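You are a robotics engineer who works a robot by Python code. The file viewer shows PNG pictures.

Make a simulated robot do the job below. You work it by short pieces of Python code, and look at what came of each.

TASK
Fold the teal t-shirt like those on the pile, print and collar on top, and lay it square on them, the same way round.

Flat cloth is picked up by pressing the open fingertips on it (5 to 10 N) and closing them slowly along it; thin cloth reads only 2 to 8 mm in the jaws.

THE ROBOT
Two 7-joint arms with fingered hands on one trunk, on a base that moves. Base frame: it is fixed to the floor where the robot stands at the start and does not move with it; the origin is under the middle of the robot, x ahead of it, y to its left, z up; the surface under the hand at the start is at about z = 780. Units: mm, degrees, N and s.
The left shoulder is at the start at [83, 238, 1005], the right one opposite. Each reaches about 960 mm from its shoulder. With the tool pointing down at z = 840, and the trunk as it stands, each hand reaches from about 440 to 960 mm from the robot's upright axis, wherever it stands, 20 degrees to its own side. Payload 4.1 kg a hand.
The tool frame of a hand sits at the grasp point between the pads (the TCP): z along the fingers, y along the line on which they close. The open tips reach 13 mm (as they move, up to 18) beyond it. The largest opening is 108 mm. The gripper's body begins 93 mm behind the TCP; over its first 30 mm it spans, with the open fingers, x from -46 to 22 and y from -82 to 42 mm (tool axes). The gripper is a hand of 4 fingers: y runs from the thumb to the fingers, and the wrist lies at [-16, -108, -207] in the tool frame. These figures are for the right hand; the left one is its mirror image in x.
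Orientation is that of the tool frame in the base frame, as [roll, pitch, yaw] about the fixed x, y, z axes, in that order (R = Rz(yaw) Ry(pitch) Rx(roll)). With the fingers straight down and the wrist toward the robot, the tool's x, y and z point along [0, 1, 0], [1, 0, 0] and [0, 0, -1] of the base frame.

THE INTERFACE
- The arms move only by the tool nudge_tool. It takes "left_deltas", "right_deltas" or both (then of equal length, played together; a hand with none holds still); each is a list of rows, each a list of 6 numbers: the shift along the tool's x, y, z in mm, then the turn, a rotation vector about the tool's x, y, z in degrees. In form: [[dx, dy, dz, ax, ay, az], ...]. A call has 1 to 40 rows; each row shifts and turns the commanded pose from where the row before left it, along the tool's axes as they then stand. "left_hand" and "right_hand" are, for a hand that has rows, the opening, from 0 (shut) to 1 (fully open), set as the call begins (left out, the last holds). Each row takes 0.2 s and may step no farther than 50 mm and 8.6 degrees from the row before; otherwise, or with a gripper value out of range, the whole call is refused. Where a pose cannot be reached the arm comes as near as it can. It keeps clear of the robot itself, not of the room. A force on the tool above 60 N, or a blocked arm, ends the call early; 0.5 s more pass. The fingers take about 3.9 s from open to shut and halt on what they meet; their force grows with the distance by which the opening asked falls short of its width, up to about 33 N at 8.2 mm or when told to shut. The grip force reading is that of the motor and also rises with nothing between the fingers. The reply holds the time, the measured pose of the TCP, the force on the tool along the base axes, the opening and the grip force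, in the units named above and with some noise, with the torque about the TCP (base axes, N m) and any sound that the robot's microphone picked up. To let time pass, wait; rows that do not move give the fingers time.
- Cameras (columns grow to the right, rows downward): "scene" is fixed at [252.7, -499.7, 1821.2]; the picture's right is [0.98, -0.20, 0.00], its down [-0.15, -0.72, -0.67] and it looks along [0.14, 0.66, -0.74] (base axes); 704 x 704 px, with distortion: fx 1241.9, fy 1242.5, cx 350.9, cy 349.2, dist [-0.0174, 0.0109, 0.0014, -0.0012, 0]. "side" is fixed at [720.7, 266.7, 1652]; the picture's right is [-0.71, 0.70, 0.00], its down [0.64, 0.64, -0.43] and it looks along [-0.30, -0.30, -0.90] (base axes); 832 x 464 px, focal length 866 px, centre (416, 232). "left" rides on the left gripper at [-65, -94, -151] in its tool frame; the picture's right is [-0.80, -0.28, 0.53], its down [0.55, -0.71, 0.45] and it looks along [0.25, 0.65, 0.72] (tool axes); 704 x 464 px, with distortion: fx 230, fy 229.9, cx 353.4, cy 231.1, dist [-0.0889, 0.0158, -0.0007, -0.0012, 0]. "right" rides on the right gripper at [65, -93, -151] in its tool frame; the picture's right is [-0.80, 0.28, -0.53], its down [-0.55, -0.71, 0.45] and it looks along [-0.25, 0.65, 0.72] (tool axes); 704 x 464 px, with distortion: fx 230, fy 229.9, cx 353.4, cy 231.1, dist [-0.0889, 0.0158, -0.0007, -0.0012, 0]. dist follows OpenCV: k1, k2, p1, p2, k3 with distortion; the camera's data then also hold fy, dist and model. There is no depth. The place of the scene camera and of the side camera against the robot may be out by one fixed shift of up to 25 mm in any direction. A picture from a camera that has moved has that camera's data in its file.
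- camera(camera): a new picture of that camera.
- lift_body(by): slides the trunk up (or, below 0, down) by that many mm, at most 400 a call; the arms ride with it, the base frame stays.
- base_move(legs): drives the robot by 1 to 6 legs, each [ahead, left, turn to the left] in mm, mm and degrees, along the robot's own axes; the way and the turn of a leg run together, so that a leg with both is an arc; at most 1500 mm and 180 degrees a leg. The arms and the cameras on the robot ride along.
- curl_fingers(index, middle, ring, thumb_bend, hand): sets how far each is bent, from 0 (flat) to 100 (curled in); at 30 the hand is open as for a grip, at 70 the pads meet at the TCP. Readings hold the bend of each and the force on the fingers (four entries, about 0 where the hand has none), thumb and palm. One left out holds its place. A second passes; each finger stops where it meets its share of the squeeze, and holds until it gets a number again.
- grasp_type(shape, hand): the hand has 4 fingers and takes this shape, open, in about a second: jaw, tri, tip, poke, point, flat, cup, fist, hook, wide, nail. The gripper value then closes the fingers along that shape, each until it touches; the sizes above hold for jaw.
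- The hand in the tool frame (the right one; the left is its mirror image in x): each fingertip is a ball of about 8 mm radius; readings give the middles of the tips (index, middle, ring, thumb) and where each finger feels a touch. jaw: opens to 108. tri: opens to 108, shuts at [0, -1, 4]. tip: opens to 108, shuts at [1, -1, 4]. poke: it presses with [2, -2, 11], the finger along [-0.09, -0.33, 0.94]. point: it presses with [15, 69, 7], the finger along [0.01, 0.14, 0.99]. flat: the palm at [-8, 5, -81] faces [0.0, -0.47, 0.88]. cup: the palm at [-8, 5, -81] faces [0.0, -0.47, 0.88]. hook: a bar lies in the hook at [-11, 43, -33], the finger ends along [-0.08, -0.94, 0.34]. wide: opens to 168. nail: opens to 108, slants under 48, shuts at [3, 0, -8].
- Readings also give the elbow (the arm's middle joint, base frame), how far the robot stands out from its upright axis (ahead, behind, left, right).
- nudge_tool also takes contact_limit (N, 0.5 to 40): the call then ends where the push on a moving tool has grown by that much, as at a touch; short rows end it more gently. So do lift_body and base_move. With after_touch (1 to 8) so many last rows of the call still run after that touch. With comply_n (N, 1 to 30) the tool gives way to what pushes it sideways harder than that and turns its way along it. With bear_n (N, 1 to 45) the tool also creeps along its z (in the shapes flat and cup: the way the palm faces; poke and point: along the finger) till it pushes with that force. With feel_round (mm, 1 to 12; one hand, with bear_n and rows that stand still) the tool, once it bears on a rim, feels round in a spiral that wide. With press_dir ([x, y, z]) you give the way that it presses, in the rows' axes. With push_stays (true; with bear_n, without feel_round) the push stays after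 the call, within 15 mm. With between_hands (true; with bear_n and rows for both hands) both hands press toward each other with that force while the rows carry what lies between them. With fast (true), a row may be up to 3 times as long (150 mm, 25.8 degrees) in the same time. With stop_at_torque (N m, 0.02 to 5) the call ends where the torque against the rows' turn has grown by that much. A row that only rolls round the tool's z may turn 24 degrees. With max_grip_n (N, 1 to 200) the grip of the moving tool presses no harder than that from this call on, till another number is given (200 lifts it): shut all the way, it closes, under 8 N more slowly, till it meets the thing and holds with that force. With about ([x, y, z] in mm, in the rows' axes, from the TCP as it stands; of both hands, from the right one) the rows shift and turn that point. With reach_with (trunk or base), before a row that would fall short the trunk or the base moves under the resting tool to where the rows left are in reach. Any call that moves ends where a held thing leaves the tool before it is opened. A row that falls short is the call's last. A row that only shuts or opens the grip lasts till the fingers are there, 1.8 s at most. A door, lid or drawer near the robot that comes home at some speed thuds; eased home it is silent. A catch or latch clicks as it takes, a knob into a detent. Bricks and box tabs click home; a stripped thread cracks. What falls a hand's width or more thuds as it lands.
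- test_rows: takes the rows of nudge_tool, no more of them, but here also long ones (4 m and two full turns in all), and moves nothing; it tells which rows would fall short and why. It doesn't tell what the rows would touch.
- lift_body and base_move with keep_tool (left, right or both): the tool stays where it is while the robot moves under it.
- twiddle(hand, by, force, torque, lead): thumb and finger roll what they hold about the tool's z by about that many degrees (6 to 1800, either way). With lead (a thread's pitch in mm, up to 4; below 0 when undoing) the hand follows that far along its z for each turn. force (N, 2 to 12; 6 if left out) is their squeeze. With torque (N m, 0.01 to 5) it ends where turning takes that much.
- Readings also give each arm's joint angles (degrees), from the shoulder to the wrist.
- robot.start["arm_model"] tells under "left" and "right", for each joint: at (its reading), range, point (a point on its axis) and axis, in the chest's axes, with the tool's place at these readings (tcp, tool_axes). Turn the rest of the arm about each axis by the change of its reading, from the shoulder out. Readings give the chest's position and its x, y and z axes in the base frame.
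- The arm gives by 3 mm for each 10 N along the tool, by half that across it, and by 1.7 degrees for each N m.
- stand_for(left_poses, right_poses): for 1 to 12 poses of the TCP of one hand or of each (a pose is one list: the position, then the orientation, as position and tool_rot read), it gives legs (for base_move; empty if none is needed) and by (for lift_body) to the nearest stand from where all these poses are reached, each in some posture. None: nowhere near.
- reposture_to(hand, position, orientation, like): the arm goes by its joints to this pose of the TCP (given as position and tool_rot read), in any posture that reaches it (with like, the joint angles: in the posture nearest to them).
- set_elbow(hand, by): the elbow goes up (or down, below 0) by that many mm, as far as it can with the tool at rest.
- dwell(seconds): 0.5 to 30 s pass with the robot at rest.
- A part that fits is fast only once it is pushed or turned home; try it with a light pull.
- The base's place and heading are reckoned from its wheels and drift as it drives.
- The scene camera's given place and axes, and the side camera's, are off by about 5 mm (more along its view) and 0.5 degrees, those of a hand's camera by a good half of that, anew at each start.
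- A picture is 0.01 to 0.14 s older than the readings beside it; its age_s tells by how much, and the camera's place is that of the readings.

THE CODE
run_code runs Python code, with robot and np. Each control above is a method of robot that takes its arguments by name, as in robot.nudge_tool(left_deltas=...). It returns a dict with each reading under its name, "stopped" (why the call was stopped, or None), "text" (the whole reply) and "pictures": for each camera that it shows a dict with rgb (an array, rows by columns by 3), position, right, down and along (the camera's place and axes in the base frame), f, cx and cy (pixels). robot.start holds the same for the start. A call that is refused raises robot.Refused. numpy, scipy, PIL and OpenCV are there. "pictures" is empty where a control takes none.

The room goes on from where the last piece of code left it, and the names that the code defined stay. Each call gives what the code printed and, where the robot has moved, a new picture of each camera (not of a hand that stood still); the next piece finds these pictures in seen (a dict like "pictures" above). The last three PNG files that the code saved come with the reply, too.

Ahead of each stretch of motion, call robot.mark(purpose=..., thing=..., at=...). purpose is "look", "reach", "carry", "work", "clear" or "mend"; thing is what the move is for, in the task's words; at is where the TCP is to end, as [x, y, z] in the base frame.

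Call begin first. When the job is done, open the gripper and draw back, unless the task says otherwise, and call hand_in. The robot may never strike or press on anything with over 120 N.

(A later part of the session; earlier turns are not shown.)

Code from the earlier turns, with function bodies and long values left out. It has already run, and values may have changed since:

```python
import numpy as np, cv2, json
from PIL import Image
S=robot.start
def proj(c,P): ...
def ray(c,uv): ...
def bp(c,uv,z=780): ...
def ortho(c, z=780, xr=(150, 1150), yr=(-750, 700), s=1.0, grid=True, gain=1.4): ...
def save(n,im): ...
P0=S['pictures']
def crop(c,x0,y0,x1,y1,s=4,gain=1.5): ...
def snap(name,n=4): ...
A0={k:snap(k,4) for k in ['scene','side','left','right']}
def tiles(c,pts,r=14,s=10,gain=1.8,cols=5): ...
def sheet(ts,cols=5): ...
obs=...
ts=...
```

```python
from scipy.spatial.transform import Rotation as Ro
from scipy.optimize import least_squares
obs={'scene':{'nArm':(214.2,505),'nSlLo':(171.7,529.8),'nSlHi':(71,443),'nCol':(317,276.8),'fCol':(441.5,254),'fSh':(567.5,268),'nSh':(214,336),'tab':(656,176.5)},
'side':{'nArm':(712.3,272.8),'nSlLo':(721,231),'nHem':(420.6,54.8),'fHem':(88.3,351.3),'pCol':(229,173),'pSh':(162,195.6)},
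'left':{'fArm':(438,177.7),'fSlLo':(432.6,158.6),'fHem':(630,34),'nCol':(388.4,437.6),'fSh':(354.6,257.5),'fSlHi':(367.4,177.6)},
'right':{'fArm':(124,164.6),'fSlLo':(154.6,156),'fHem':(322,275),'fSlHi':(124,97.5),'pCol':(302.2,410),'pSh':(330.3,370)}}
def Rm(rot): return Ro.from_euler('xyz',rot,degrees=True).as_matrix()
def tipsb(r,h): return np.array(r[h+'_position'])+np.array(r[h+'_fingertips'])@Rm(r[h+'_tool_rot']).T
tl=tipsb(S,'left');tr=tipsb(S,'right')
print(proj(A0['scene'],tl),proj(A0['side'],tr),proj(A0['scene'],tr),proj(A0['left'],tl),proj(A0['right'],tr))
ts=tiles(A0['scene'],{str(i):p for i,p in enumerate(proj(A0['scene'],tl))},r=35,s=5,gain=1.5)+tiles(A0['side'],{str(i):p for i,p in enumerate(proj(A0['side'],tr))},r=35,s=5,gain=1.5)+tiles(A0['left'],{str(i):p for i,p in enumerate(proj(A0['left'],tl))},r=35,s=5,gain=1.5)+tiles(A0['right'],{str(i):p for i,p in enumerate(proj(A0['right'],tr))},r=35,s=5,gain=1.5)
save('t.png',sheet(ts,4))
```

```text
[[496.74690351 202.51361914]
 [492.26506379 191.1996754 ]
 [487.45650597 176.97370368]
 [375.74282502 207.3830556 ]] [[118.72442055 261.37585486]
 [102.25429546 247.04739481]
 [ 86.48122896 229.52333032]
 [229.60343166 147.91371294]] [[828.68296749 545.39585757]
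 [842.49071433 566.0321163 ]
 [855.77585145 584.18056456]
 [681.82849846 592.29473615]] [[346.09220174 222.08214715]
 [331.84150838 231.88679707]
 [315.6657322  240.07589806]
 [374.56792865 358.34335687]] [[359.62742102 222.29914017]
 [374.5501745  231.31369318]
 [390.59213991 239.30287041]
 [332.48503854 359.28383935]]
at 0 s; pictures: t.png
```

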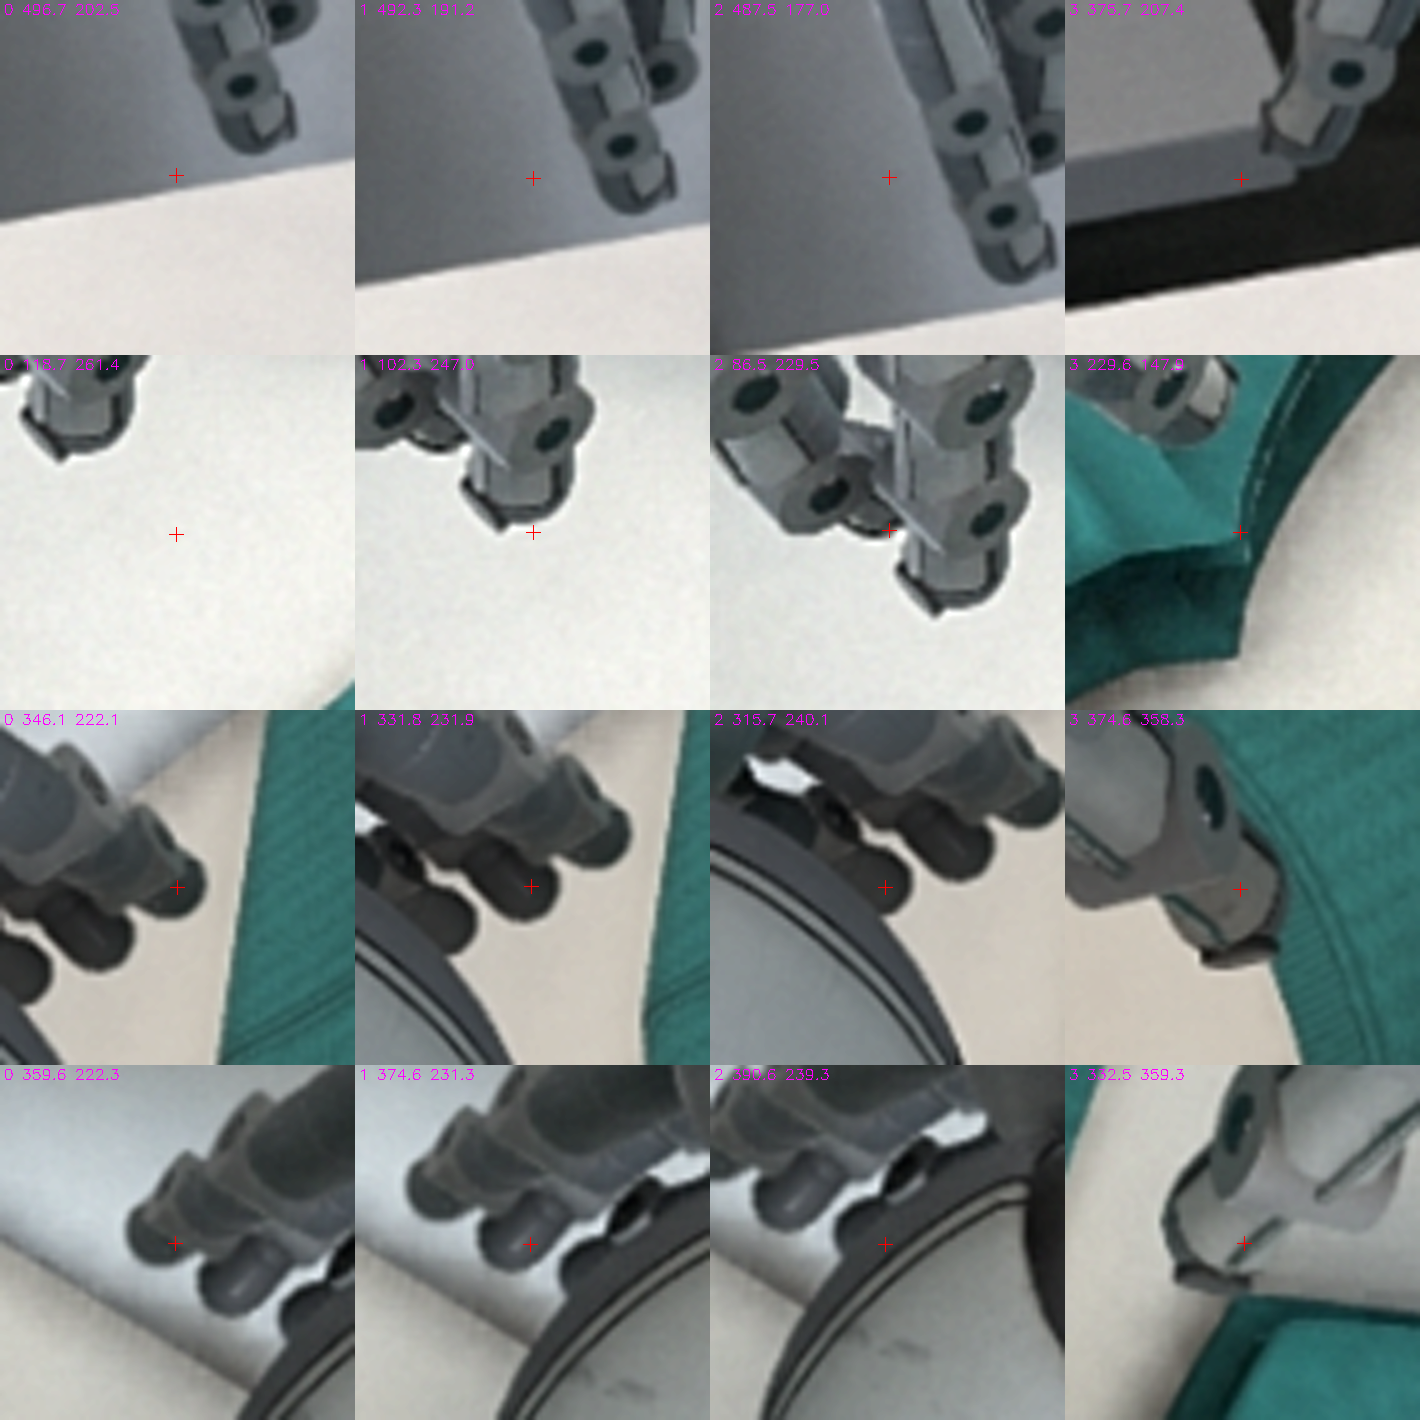

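```python
known=[('scene',tl[0],(511.8,191.3),1.5),('scene',tl[3],(388.5,196.6),1.5),('side',tr[0],(100.5,237),1.5),('side',tr[3],(220,121.9),1.5),
('left',tl[0],(345.5,222.1),1),('left',tl[1],(330.4,232.1),1),('left',tl[2],(314.5,239.1),1),('left',tl[3],(373,359.7),2.5),
('right',tr[0],(356.4,220.1),1),('right',tr[1],(371.2,230.1),1),('right',tr[2],(387.2,236.9),1),('right',tr[3],(327.5,355.7),2.5)]
cams=['scene','side','left','right']
def adj(c,p):
    # p: shift (camera axes) , rotvec deg (camera axes)
    c=dict(c);B=np.array([c['right'],c['down'],c['along']]).T
    c['position']=np.array(c['position'])+B@p[:3]
    B2=B@Ro.from_rotvec(p[3:6],degrees=True).as_matrix()
    c['right'],c['down'],c['along']=B2.T
    return c
names=sorted({n for k in obs for n in obs[k]})
x0=[0]*24+[782]
for n in names:
    k=[k for k in obs if n in obs[k]][0]; x0+=list(bp(A0[k],[obs[k][n]])[0])
def res(x):
    r=[];C={k:adj(A0[k],x[6*i:6*i+6]) for i,k in enumerate(cams)}
    for i,k in enumerate(cams):
        r+=list(x[6*i:6*i+3]/(15 if i<2 else 2.5))+list(x[6*i+3:6*i+6]/(0.5 if i<2 else 0.3))
    z=x[24];r.append((z-782)/5)
    Pt={n:x[25+3*i:28+3*i] for i,n in enumerate(names)}
    for n in names: r.append((Pt[n][2]-z-(-3 if n=='tab' else 0))/(6 if n[0]=='p' else 1.5))
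    for k in obs:
        for n,uv in obs[k].items(): r+=list((proj(C[k],Pt[n])-uv)/0.7)
    for k,P,uv,s in known: r+=list((proj(C[k],P)-uv)/s)
    return np.array(r)
sol=least_squares(res,np.array(x0,float));x=sol.x
np.set_printoptions(precision=1,suppress=True,linewidth=160)
CAL={k:x[6*i:6*i+6].copy() for i,k in enumerate(cams)}
print(CAL,x[24],sol.cost);print(res(x))
PT={n:x[25+3*i:28+3*i] for i,n in enumerate(names)}
for n in names: print(n,PT[n])
def cal(k,c): return adj(c,CAL[k])
def mosaic(D,z=783,**kw):
    ims=[ortho(cal(k,D[k]),z,**kw).astype(float) for k in D]
    ms=[(ortho({**cal(k,D[k]),'rgb':np.full_like(D[k]['rgb'],255)},z,**{**kw,'grid':False})[...,:1]>200)*1.0 for k in D]
    return (sum(i*m for i,m in zip(ims,ms))/np.maximum(sum(ms),1)).astype(np.uint8)
save('m.png',mosaic(A0,xr=(50,1000)))
```

```text
{'scene': array([-1.4,  6.5, 18.4, -0.1, -0.6,  0.2]), 'side': array([ 2. ,  9.2, 22.6, -0.7,  0.2, -0.4]), 'left': array([ 1.1, -0.6,  1.7, -0.2, -0. ,  0.1]), 'right': array([ 2.6,  1.4, -1.6, -0.1,  0.2,  0.3])} 782.6838357520581 13.407443648264977
[-0.1  0.4  1.2 -0.2 -1.1  0.3  0.1  0.6  1.5 -1.4  0.4 -0.9  0.4 -0.2  0.7 -0.8 -0.1  0.4  1.   0.6 -0.6 -0.3  0.6  0.9  0.1 -0.5  0.   0.4 -0.4  0.   0.4
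 -0.5 -0.1  0.   0.   0.   0.6 -0.3  0.8  0.  -0.1 -0.4  0.   0.4  0.  -0.   0.2 -0.1 -0.  -0.  -0.5  0.1  0.  -0.   0.   0.  -0.2 -0.2  0.2  0.3 -0.   0.
 -0.2 -0.  -0.  -0.2  0.2  0.6 -0.  -0.6  0.3  0.7 -0.2  0.1  0.1  0.1 -0.4 -0.9  0.7  0.5 -0.3  0.   0.4 -0.3 -0.1  0.5  0.2 -0.6 -0.1 -0.2  0.8  0.6  0.2
  0.   0.4  0.1  1.   0.  -1.2 -0.6 -0.5 -0.4  0.3 -0.5 -0.1  0.8  0.2 -0.1 -0.3  0.5 -0.1 -0.6 -0.1  0.4  0.5  0. ]
fArm [752.5 271.4 782. ]
fCol [562.9 550.  782.7]
fHem [ 772.3 -142.4  783.2]
fSh [702.5 496.7 782.1]
fSlHi [877.8 391.7 782.7]
fSlLo [801.2 254.  783.3]
nArm [251.7 244.1 781.9]
nCol [410.5 542.6 782.5]
nHem [ 277.5 -168.7  782.7]
nSh [280.  472.7 782.7]
nSlHi [114.9 351.7 782.7]
nSlLo [207.  221.3 783.5]
pCol [ 540.8 -204.   780.8]
pSh [ 612.3 -228.4  787.7]
tab [867.  636.6 779.7]
at 0 s; pictures: m.png
```

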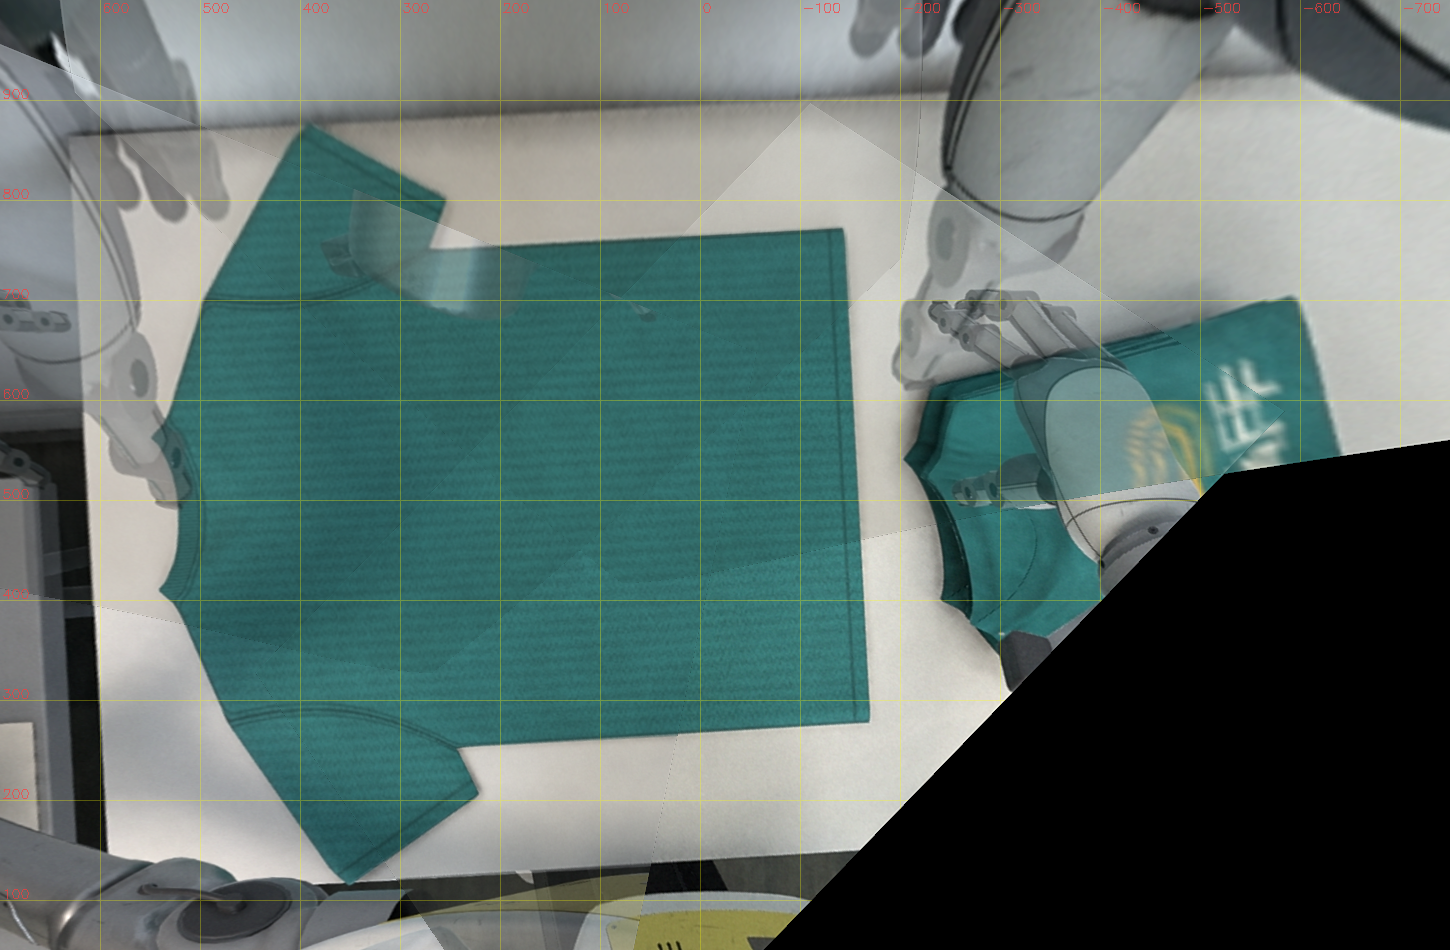

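```python
save('c1.png',crop(A0['right'],290,350,490,464,7,2.0))
ims=[]
for z in [805,820,835]:
    a=ortho(cal('right',A0['right']),z,xr=(330,730),yr=(-650,-180),s=1.4,gain=1.9)
    b=ortho(cal('side',A0['side']),z,xr=(330,730),yr=(-650,-180),s=1.4,gain=1.7)
    ims.append(np.hstack([a,b]))
save('c2.png',np.vstack(ims))
```

```text
at 0 s; pictures: c1.png, c2.png
```

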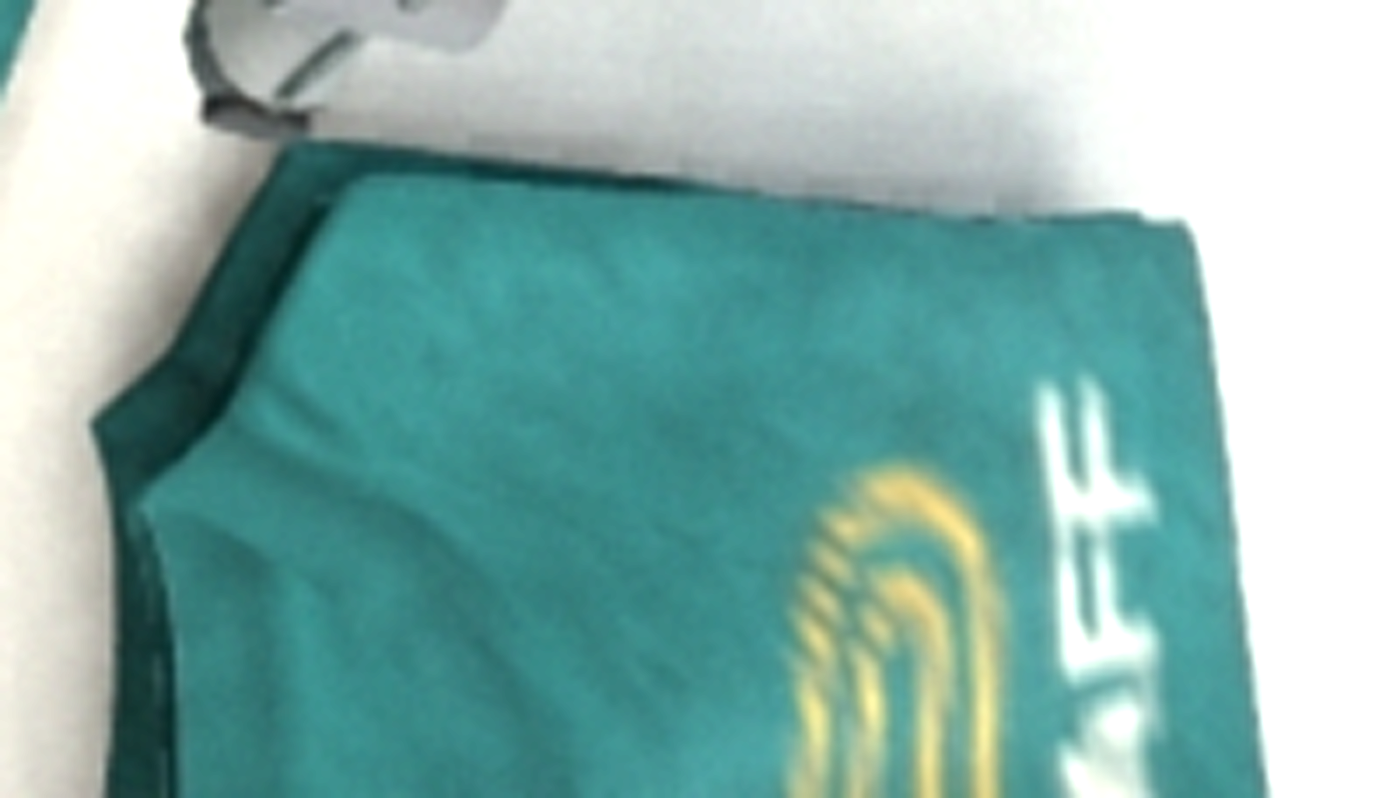

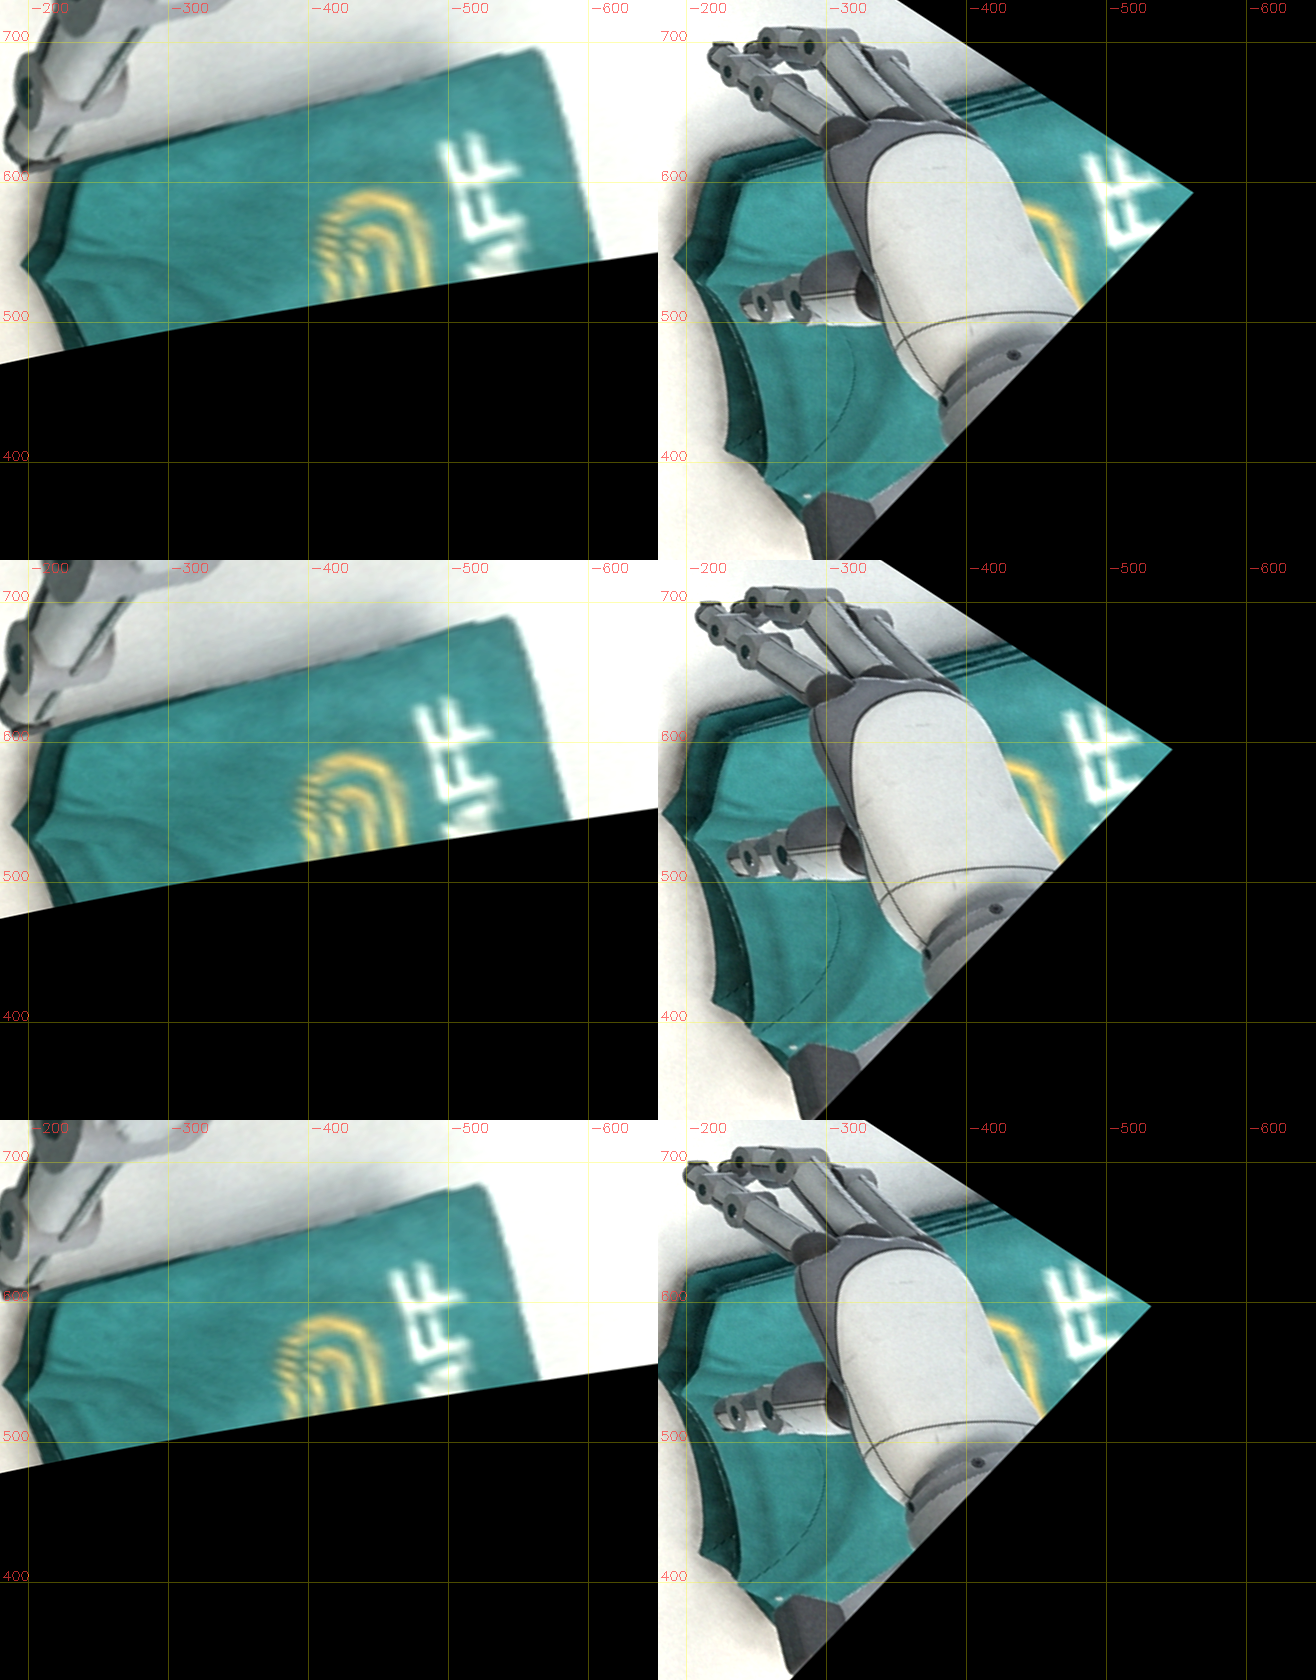

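```python
from scipy.spatial.transform import Slerp
from scipy.interpolate import PchipInterpolator, CubicSpline
AM=S['arm_model']
def fk(h,q):
    m=AM[h];R=np.eye(3);t=np.zeros(3);pts=[]
    for i in range(7):
        p=np.array(m['point'][i]);a=np.array(m['axis'][i]);a=a/np.linalg.norm(a)
        pts.append(R@p+t)
        Ri=Ro.from_rotvec(a*np.radians(q[i]-m['at'][i])).as_matrix()
        t=t+R@(p-Ri@p);R=R@Ri
    return R@np.array(m['tcp'])+t,R@np.array(m['tool_axes']).T,np.array(pts)
def ik(h,p,R,q0,chest=(3.8,1.2,1000.8),head=0,w=0.02):
    Rc=Ro.from_euler('z',head,degrees=True).as_matrix()
    pc=Rc.T@(np.array(p)-np.array(chest));Rl=Rc.T@R
    rg=np.array(AM[h]['range']);q0=np.clip(q0,rg[:,0]+2.1,rg[:,1]-2.1)
    def f(q):
        a,b,_=fk(h,q);return np.r_[a-pc,3*Ro.from_matrix(b@Rl.T).as_rotvec(degrees=True),w*(q-q0)]
    s=least_squares(f,q0,bounds=(rg[:,0]+2,rg[:,1]-2),max_nfev=60)
    e=f(s.x);pts=fk(h,s.x)[2]@Rc.T+np.array(chest)
    return s.x,np.linalg.norm(e[:3]),np.linalg.norm(e[3:6])/3,pts
def ori(yaw=0,tilt=0,roll=0):
    # yaw: heading of tool y (thumb->fingers) from +x; tilt>0: fingers swing toward that heading; roll about the heading
    R0=np.array([[0,1,0],[1,0,0],[0,0,-1.]]).T
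    return Ro.from_euler('z',yaw,degrees=True).as_matrix()@Ro.from_euler('y',-tilt,degrees=True).as_matrix()@Ro.from_euler('x',roll,degrees=True).as_matrix()@R0
last=S
def pose(h,r=None):
    r=r or last;return np.array(r[h+'_position'],float),Rm(r[h+'_tool_rot'])
def rows_from(p,R,poses):
    out=[]
    for p2,R2 in poses:
        out.append([float(v) for v in np.r_[R.T@(p2-p),Ro.from_matrix(R.T@R2).as_rotvec(degrees=True)]]);p,R=p2,R2
    return out
def curve(keys,n,ease=True):
    # keys: list of (p,R) incl. the start; returns n poses along a smooth curve
    P=np.array([k[0] for k in keys],float);Rs=Ro.from_matrix([k[1] for k in keys])
    d=np.linalg.norm(np.diff(P,axis=0),axis=1);a=np.degrees((Rs[:-1].inv()*Rs[1:]).magnitude())
    s=np.r_[0,np.cumsum(np.maximum(np.maximum(d,a*5),1e-3))];s/=s[-1]
    u=np.arange(1,n+1)/n
    if ease: u=0.5*u+0.5*(0.5-0.5*np.cos(np.pi*u))
    u=np.clip(u,0,1)
    return list(zip(PchipInterpolator(s,P)(u),Slerp(s,Rs)(u).as_matrix()))
def show(r):
    print('stopped:',r['stopped'],'t',r['time_s'])
    for h in ['left','right']:
        print(h,r[h+'_position'],r[h+'_tool_rot'],'F',r[h+'_force'],'w',r[h+'_gripper_width'],'gf',r[h+'_gripper_force'],'ff',r[h+'_finger forces'],'\n   tips',r[h+'_fingertips'],'q',r[h+'_joint angles'],'elb',r[h+'_elbow'])
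    print('base',r['robot x, y, heading'],'chest',r['chest position'])
# shirt frame: a across (+ = far), b along (+ = toward collar), origin hem middle
O=(PT['nHem']+PT['fHem'])[:2]/2; top=(PT['nCol']+PT['fCol'])[:2]/2
eb=(top-O)/np.linalg.norm(top-O);ea=np.array([eb[1],-eb[0]]);ANG=np.degrees(np.arctan2(ea[1],ea[0]))
def sh(a,b,z): return np.r_[O+a*ea+b*eb,z]
def ab(p): return np.array([(np.array(p)[:2]-O)@ea,(np.array(p)[:2]-O)@eb])
print(O,ANG)
for n in names: print(n,ab(PT[n]))
for h,pts in [('left',[sh(300,480,792),sh(140,480,930),sh(-20,480,800)]),('right',[sh(215,25,792),sh(140,25,870),sh(60,25,800)])]:
    q=np.array(S[h+'_joint angles'])
    for p,t in zip(pts,[0,15,40]):
        q,e1,e2,pp=ik(h,p,ori(ANG,t),q);print(h,p,q,round(e1,1),round(e2,1),pp[3],pp[5])
```

```text
[ 524.9 -155.5] 3.1136631893423496
fArm [250.5 414. ]
fCol [ 76.3 702.5]
fHem [247.8  -0.3]
fSh [212.7 641.7]
fSlHi [382.1 527.2]
fSlLo [298.1 393.9]
nArm [-251.1  413.9]
nCol [-76.3 703.4]
nHem [-247.8    0.3]
nSh [-210.4  640.6]
nSlHi [-381.8  528.7]
nSlLo [-296.9  393.6]
pCol [ 13.2 -49.2]
pSh [ 83.4 -77.5]
tab [384.6 772.4]
left [798.4 340.  792. ] [ 53.9  45.9 -33.7  82.7  43.9 -77.6  36.2] 0.0 0.0 [381.8 451.2 888. ] [689.4 350.4 998.9]
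left [638.6 331.4 930. ] [ 40.7  59.5 -16.8 127.5  41.9 -93.   51.9] 0.0 0.0 [296.4 536.4 891.3] [ 479.8  339.  1101.9]
left [478.9 322.7 800. ] [ -1.7  85.2 -43.  142.  -41.  -59.5 110.3] 10.7 4.6 [ 87.8 619.2 948. ] [264.1 346.5 869.8]
right [ 738.2 -118.9  792. ] [  78.5   46.9  -66.6   80.8 -119.2   67.8 -129.2] 0.0 0.0 [ 433.7 -408.3 1013.4] [ 631.  -140.9  999. ]
right [ 663.3 -123.   870. ] [  79.5   57.6  -61.8  109.7 -131.6   75.8 -110.9] 0.0 0.0 [ 398.4 -463.1 1046.4] [ 506.3 -147.7 1041.9]
right [ 583.5 -127.3  800. ] [ 122.9   22.8 -139.8  134.5 -162.    91.   -16.1] 0.0 0.1 [ 422.2 -190.5 1218.8] [ 368.6 -155.   888.9]
at 0 s; pictures: none, as the robot has not moved
```

```python
def tri(lst):
    Am=np.zeros((3,3));b=np.zeros(3)
    for c,uv in lst:
        d=ray(c,[uv])[0];d/=np.linalg.norm(d);M=np.eye(3)-np.outer(d,d);Am+=M;b+=M@np.array(c['position'])
    P=np.linalg.solve(Am,b);return P,[np.round(proj(c,P)-uv,1) for c,uv in lst]
cs=cal('scene',A0['scene']);cl=cal('left',A0['left']);cd=cal('side',A0['side']);cr=cal('right',A0['right'])
save('c1.png',crop(A0['scene'],330,90,530,250,6,2.2))
save('c2.png',crop(A0['left'],130,320,400,464,5,2.5))
print(tri([(cs,(384,196)),(cl,(306,384))]))
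for uv in [(193,222),(35,205),(17,60),(133,55),(148,41)]:
    print(uv,[bp(cs,[uv],z)[0] for z in (700,800,900,1000)])
for uv in [(415,170),(440,212),(425,165),(452,210)]: print(uv,[ (bp(cs,[uv],z)[0],ab(bp(cs,[uv],z)[0])) for z in (0,80)])
```

```text
(array([522.9, 680.5, 771.2]), [array([ 1.2, -0.2]), array([0.2, 0.9])])
(193, 222) [array([280.4, 762.4, 700. ]), array([277.9, 648.7, 800. ]), array([275.4, 535. , 900. ]), array([ 272.9,  421.3, 1000. ])]
(35, 205) [array([ 75.2, 841.1, 700. ]), array([ 91.3, 720.3, 800. ]), array([107.4, 599.5, 900. ]), array([ 123.5,  478.6, 1000. ])]
(17, 60) [array([  57.2, 1189.7,  700. ]), array([  75. , 1037.3,  800. ]), array([ 92.7, 884.9, 900. ]), array([ 110.4,  732.4, 1000. ])]
(133, 55) [array([ 233., 1165.,  700.]), array([ 234.8, 1014.8,  800. ]), array([236.6, 864.6, 900. ]), array([ 238.4,  714.5, 1000. ])]
(148, 41) [array([ 259. , 1198.1,  700. ]), array([ 258.4, 1044.9,  800. ]), array([257.9, 891.7, 900. ]), array([ 257.3,  738.5, 1000. ])]
(415, 170) [(array([ 809.7, 1629.5,    0. ]), array([ 381.4, 1766.9])), (array([ 785. , 1535.4,   80. ]), array([ 351.6, 1674.3]))]
(440, 212) [(array([ 830.1, 1479.1,    0. ]), array([ 393.5, 1615.7])), (array([ 804.5, 1391.7,   80. ]), array([ 363.2, 1529.7]))]
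(425, 165) [(array([ 836. , 1642.1,    0. ]), array([ 408.3, 1778. ])), (array([ 810.2, 1547.4,   80. ]), array([ 377.3, 1684.9]))]
(452, 210) [(array([ 857.4, 1480.1,    0. ]), array([ 420.8, 1615.2])), (array([ 830.5, 1392.6,   80. ]), array([ 389.3, 1529.3]))]
at 0 s; pictures: c1.png, c2.png
```

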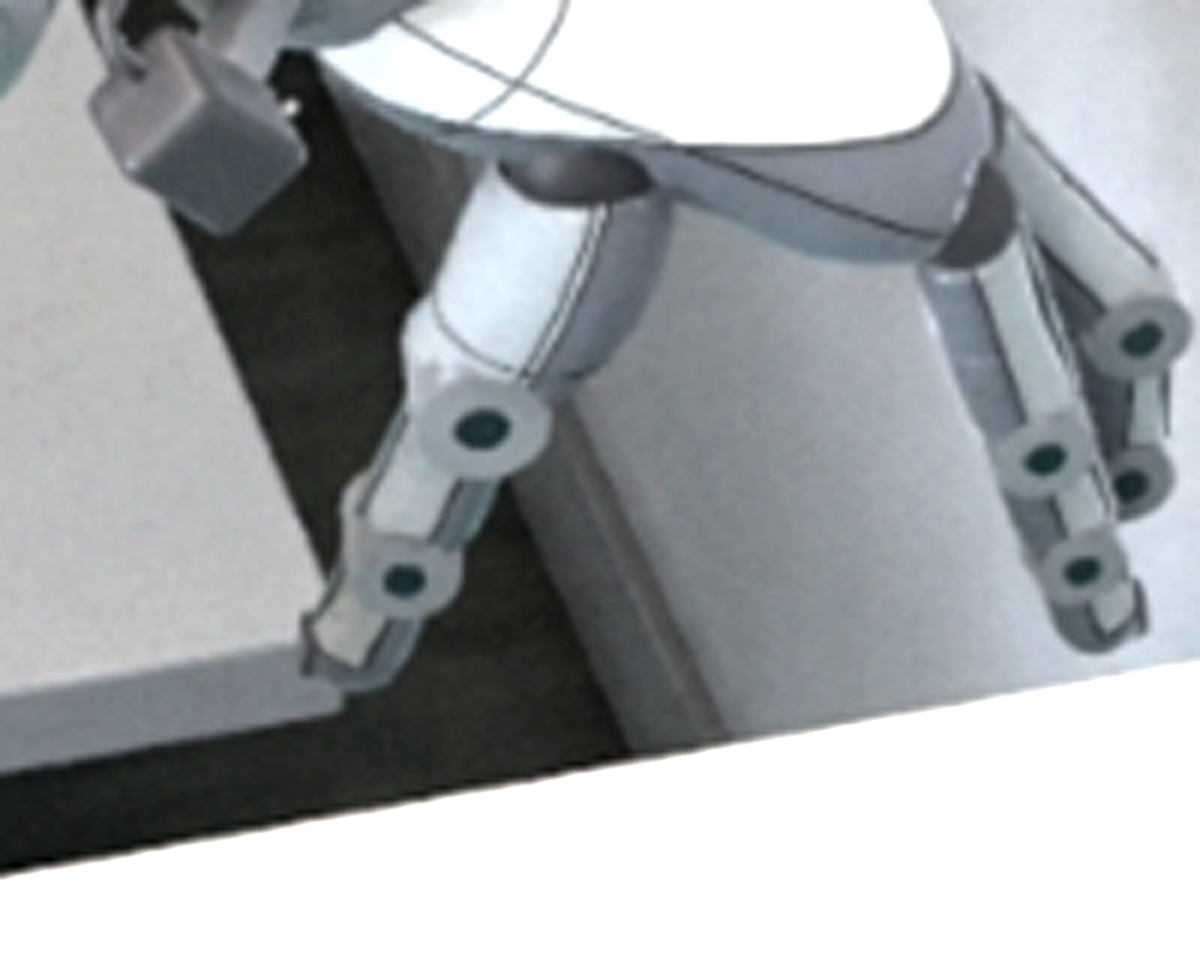

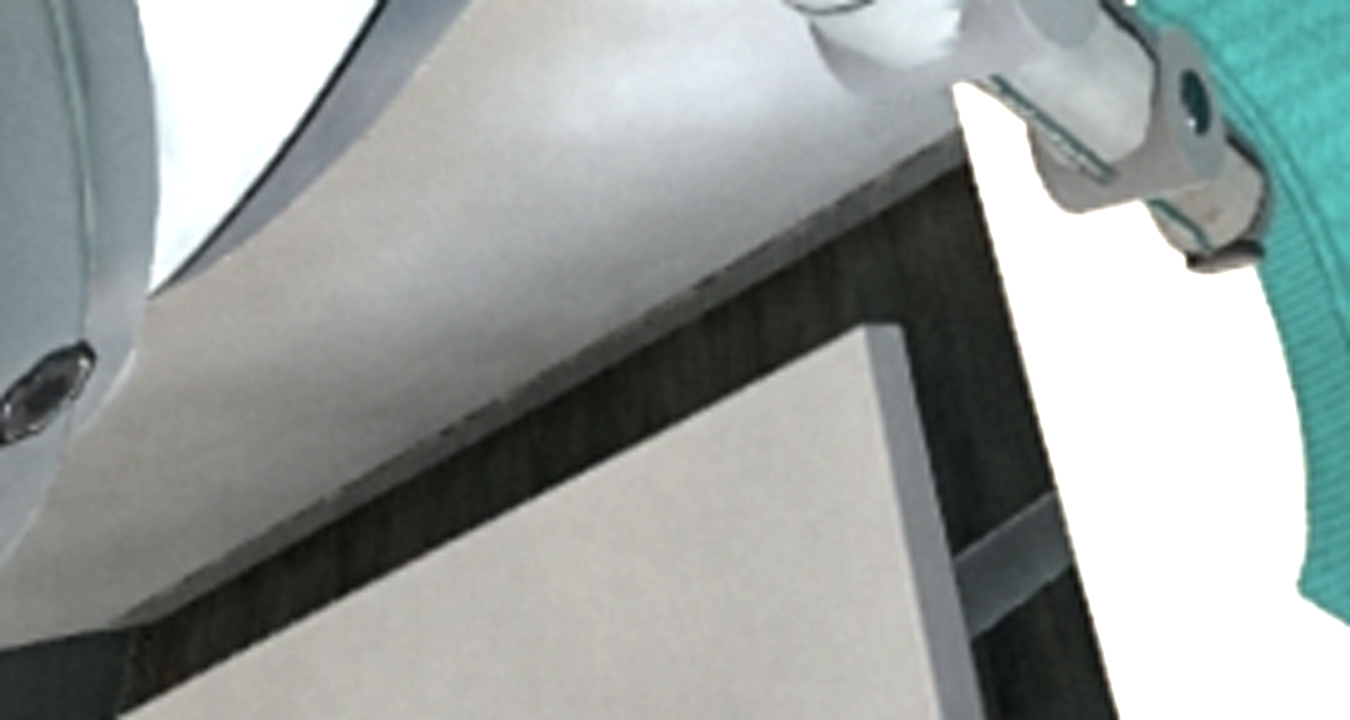

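```python
def test(L=None,R=None):
    kw={}
    if L is not None: kw['left_deltas']=rows_from(*pose('left'),L)
    if R is not None: kw['right_deltas']=rows_from(*pose('right'),R)
    r=robot.test_rows(**kw);print(r['text']);return r
for T in (25,35,45):
    L=[(sh(303,490,830),ori(ANG)),(sh(303,490,795),ori(ANG))];R=[(sh(209,30,830),ori(ANG)),(sh(209,30,795),ori(ANG))]
    for th in np.linspace(0.1,1,10):
        L.append((sh(150+153*np.cos(th*np.pi),490,800+120*np.sin(th*np.pi)),ori(ANG,T*th)))
        R.append((sh(150+59*np.cos(th*np.pi),30,800+40*np.sin(th*np.pi)),ori(ANG,T*th)))
    L.append((sh(-40,490,850),ori(ANG,T)));R.append((sh(50,30,850),ori(ANG,T)))
    print(T);test(L,R)
for dz in (0,100,200,300):
  for bx in (0,-60):
    print('dz',dz,'bx',bx)
    for h,pts in [('left',[sh(303,490,792),sh(140,490,920),sh(-3,490,800),sh(-40,490,850)]),('right',[sh(209,25,792),sh(140,25,850),sh(90,25,800),sh(50,25,850)])]:
        q=np.array(S[h+'_joint angles'])
        for p,t in zip(pts,[0,20,40,40]):
            q,e1,e2,pp=ik(h,p,ori(ANG,t),q,chest=(3.8+bx,1.2,1000.8+dz));print('  ',h,q,round(e1,1),round(e2,1),pp[3])
```

```text
25
left hand would fall short: row 10, 11, 12, 13 (row 10: joint 4, 6 at its end (1 is at the shoulder); short by 26.0 mm and 1.0 degrees; the last pose is in reach with the trunk moved by -50.0 mm; with reach_with the robot looks for a place from which the rows are in reach)
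left fingertips at the last pose, as now bent (base frame): [[514.0, 325.0, 873.0], [514.0, 344.0, 874.0], [512.0, 362.0, 878.0], [402.0, 335.0, 824.0]]
right fingertips at the last pose, as now bent (base frame): [[629.0, -112.0, 873.0], [631.0, -131.0, 874.0], [630.0, -149.0, 877.0], [518.0, -134.0, 823.0]]
35
left hand would fall short: row 10, 11, 12, 13 (row 10: joint 3, 4 at its end (1 is at the shoulder); short by 33.0 mm and 3.0 degrees; the last pose is in reach with the trunk moved by 100.0 mm; with reach_with the robot looks for a place from which the rows are in reach)
left fingertips at the last pose, as now bent (base frame): [[510.0, 325.0, 883.0], [510.0, 344.0, 883.0], [506.0, 361.0, 887.0], [408.0, 335.0, 814.0]]
right fingertips at the last pose, as now bent (base frame): [[624.0, -112.0, 883.0], [626.0, -131.0, 883.0], [624.0, -149.0, 887.0], [524.0, -133.0, 814.0]]
45
left hand would fall short: row 10, 11, 13 (row 10: joint 3, 4 at its end (1 is at the shoulder); short by 32.0 mm and 3.0 degrees; the last pose is in reach with the trunk moved by 50.0 mm; with reach_with the robot looks for a place from which the rows are in reach)
left fingertips at the last pose, as now bent (base frame): [[504.0, 324.0, 892.0], [503.0, 343.0, 892.0], [499.0, 361.0, 895.0], [415.0, 335.0, 807.0]]
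right fingertips at the last pose, as now bent (base frame): [[618.0, -112.0, 891.0], [619.0, -131.0, 892.0], [618.0, -149.0, 895.0], [531.0, -133.0, 806.0]]
dz 0 bx 0
   left [ 54.   46.3 -33.4  81.5  44.5 -76.9  34.9] 0.0 0.0 [381.  453.3 889.9]
   left [ 35.   57.9 -14.1 129.4  35.2 -88.8  50.1] 0.0 0.0 [277.1 537.8 864.4]
   left [  3.2  86.5 -45.3 142.  -35.4 -61.1 108.7] 5.1 2.0 [102.3 619.6 957.7]
   left [-64.  115.6  16.1 142.  -44.7 -62.7 139.1] 14.7 6.0 [ 121.2  595.8 1126.6]
   right [  78.4   47.5  -66.6   82.3 -119.4   68.2 -128.3] 0.0 0.0 [ 431.9 -411.7 1014. ]
   right [  75.6   57.2  -61.2  114.  -140.6   75.9 -106.8] 0.0 0.0 [ 395.9 -468.  1024.2]
   right [ 124.8   19.9 -143.6  129.4 -162.    84.9  -12.9] 0.1 0.1 [ 416.3 -170.8 1224.1]
   right [ 132.8   22.5 -141.5  138.4 -158.2   85.9  -12.4] 0.0 0.0 [ 382.7 -172.6 1273.3]
dz 0 bx -60
   left [ 63.   40.3 -37.2  61.4  46.4 -70.   27.4] 0.0 0.0 [361.7 404.1 919.3]
   left [ 41.2  54.8 -18.7 118.1  33.7 -84.3  46.5] 0.0 0.0 [251.3 516.2 871. ]
   left [ -0.9  39.9 -12.8 139.5  -7.8 -61.   46. ] 0.0 0.0 [ 35.7 479.8 703.3]
   left [ 12.7  94.6 -47.2 142.  -29.  -56.8 114. ] 10.4 4.3 [  58.9  620.4 1017.2]
   right [  79.6   41.5  -65.9   66.2 -117.    64.1 -138.5] 0.0 0.0 [ 388.6 -374.9 1008.3]
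   right [  75.4   53.6  -60.4  101.8 -140.1   69.7 -113.9] 0.0 0.0 [ 348.8 -450.2 1014.5]
   right [ 124.3   20.9 -145.   118.9 -162.    74.7  -15.9] 1.1 1.3 [ 358.5 -178.7 1222.6]
   right [ 132.1   24.2 -144.4  128.7 -161.2   76.1  -15.1] 0.0 0.0 [ 326.1 -186.2 1271.9]
dz 100 bx 0
   left [ 47.4  42.2 -35.2  77.1  38.9 -67.7  34.8] 0.0 0.0 [364.9 441.9 941.4]
   left [ 23.6  52.4 -17.6 127.7  22.8 -79.5  48.8] 0.0 0.0 [234.5 525.2 900.4]
   left [-18.7  28.4 -12.6 135.1 -19.3 -41.3  42.2] 0.0 0.0 [-27.3 412.3 772. ]
   left [-16.7  66.  -29.3 142.  -38.6 -55.5  89. ] 0.2 0.1 [ 15.1 581.8 936. ]
   right [  71.7   44.   -70.    79.9 -126.6   61.1 -124.9] 0.0 0.0 [ 431.2 -404.5 1062.7]
   right [  65.8   53.3  -64.1  113.3 -153.    72.7 -103.1] 0.0 0.0 [ 393.2 -464.7 1058.6]
   right [ 111.    12.  -145.   120.2 -162.    91.3  -11.1] 2.2 2.1 [ 453.5 -147.4 1222.3]
   right [ 117.1   13.9 -143.9  131.6 -162.    96.2   -8.8] 0.0 0.0 [ 439.8 -147.3 1264.9]
dz 100 bx -60
   left [ 57.3  36.3 -39.   56.2  43.  -60.4  27.2] 0.0 0.0 [352.  391.  973.8]
   left [ 30.7  49.6 -20.5 116.6  23.3 -75.7  45.7] 0.0 0.0 [215.2 504.7 907.2]
   left [ -9.2  29.6 -13.6 128.  -17.2 -43.4  43.5] 0.0 0.0 [-22.3 422.1 765.3]
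   left [-11.1  33.7 -13.  139.1 -14.4 -52.1  43.4] 0.0 0.0 [-34.1 445.7 780.5]
   right [  73.2   37.9  -68.9   63.2 -122.1   56.2 -136. ] 0.0 0.0 [ 387.  -366.3 1057.8]
   right [  66.    49.7  -61.9  101.  -151.3   65.9 -110.2] 0.0 0.0 [ 344.6 -446.4 1050.1]
   right [ 111.1   14.4 -145.   110.5 -162.    80.8  -15.5] 3.3 3.6 [ 395.2 -162.6 1228.1]
   right [ 118.1   16.1 -145.   122.1 -162.    85.2  -12.3] 1.7 1.6 [ 378.2 -159.3 1275.7]
dz 200 bx 0
   left [ 43.2  36.7 -37.2  67.4  34.2 -56.8  33.3] 0.0 0.0 [ 355.2  417.  1001.6]
   left [ 14.6  45.3 -20.3 121.4  11.6 -68.6  46.3] 0.0 0.0 [191.7 498.2 943.6]
   left [-22.5  15.2  -9.2 120.6 -20.3 -22.9  32.9] 0.0 0.0 [-54.5 329.4 848.4]
   left [-27.2  18.8 -10.3 132.  -19.4 -29.6  33.6] 0.0 0.0 [-85.9 348.6 866. ]
   right [  65.3   38.8  -72.9   73.  -133.3   53.3 -123.1] 0.0 0.0 [ 427.4 -386.3 1109.1]
   right [  81.3   47.1  -98.9  107.6 -162.    63.8  -73.6] 0.1 0.1 [ 434.  -407.6 1213.6]
   right [  97.5    7.6 -145.   107.5 -162.    92.7  -14.1] 5.4 5.3 [ 466.2 -147.5 1224.5]
   right [ 103.     8.  -145.   120.  -162.    99.9   -9.9] 3.0 2.6 [ 462.3 -138.8 1261.2]
dz 200 bx -60
   left [ 55.3  30.1 -42.5  42.4  42.9 -47.5  24.1] 0.0 0.0 [ 352.7  356.2 1044.1]
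   left [ 22.2  42.5 -21.7 110.7  13.5 -65.7  43.5] 0.0 0.0 [178.8 478.4 949.5]
   left [-13.5  16.   -9.2 114.2 -19.4 -25.5  34. ] 0.0 0.0 [-52.9 339.2 835.8]
   left [-17.5  19.8 -10.6 126.1 -17.9 -33.4  34.5] 0.0 0.0 [-80.8 361.4 848.3]
   right [  67.3   32.2  -71.3   54.7 -126.1   47.3 -136. ] 0.0 0.0 [ 382.4 -343.1 1105.4]
   right [  58.4   45.   -64.8   95.9 -162.    60.2 -106.2] 0.0 0.0 [ 335.7 -433.8 1092. ]
   right [  10.2   18.9  -11.2   97.6 -162.    27.7 -170. ] 8.7 12.3 [ 113.4 -353.8  848.6]
   right [   6.4   19.1   -8.3  111.1 -162.    37.8 -170. ] 9.5 12.3 [  87.6 -358.2  843.8]
dz 300 bx 0
   left [ 42.6  29.3 -39.8  50.1  32.6 -42.8  29.9] 0.0 0.0 [ 359.5  373.2 1075.5]
   left [  8.1  36.4 -20.7 111.1   2.7 -56.2  42.3] 0.0 0.0 [154.9 455.2 994.9]
   left [-21.9   5.7  -4.5 104.5 -15.3  -6.8  20.7] 0.0 0.0 [-47.3 270.1 936.1]
   left [-28.2   8.4  -6.8 116.6 -15.6 -12.7  22.5] 0.0 0.0 [-89.9 282.1 952.9]
   right [  59.4   31.5  -74.9   60.5 -138.3   43.7 -123.5] 0.0 0.0 [ 419.2 -353.3 1154.6]
   right [  98.4   13.4 -145.    94.8 -162.    57.5  -21.7] 1.2 1.7 [ 471.9 -181.8 1342.7]
   right [  84.7    4.1 -145.    91.4 -162.    89.4  -18.4] 8.4 9.2 [ 456.8 -151.6 1233.5]
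   right [  89.9    4.7 -145.   105.3 -162.    98.5  -14.1] 6.9 6.6 [ 461.7 -144.5 1268.4]
dz 300 bx -60
   left [ 62.7  23.5 -96.9  21.   88.4 -20.2  26.6] 9.4 2.5 [ 369.6  299.3 1146.2]
   left [  95.5   50.4 -145.   101.   162.    46.7  -18. ] 5.9 8.7 [ 362.7  416.2 1388.8]
   left [  68.8   41.4 -140.6  106.9  155.6   95.9  -25.3] 0.0 0.0 [ 355.   412.9 1212.3]
   left [  73.2   45.  -143.5  119.8  154.5  103.1  -27.9] 0.0 0.0 [ 356.6  426.  1246.8]
   right [  61.7   23.2  -71.8   37.8 -126.3   36.  -142.2] 0.0 0.0 [ 372.3 -296.5 1150.5]
   right [  96.7   14.2 -145.    83.1 -162.    47.4  -25.3] 0.6 0.9 [ 413.3 -190.2 1332.2]
   right [  85.     5.4 -145.    82.  -162.    79.1  -21.6] 7.9 9.7 [ 399.3 -158.6 1238. ]
   right [  91.4    6.6 -145.    97.1 -162.    88.2  -17.2] 7.1 7.7 [ 405.4 -153.8 1281.7]
at 0 s; pictures: scene, side
```

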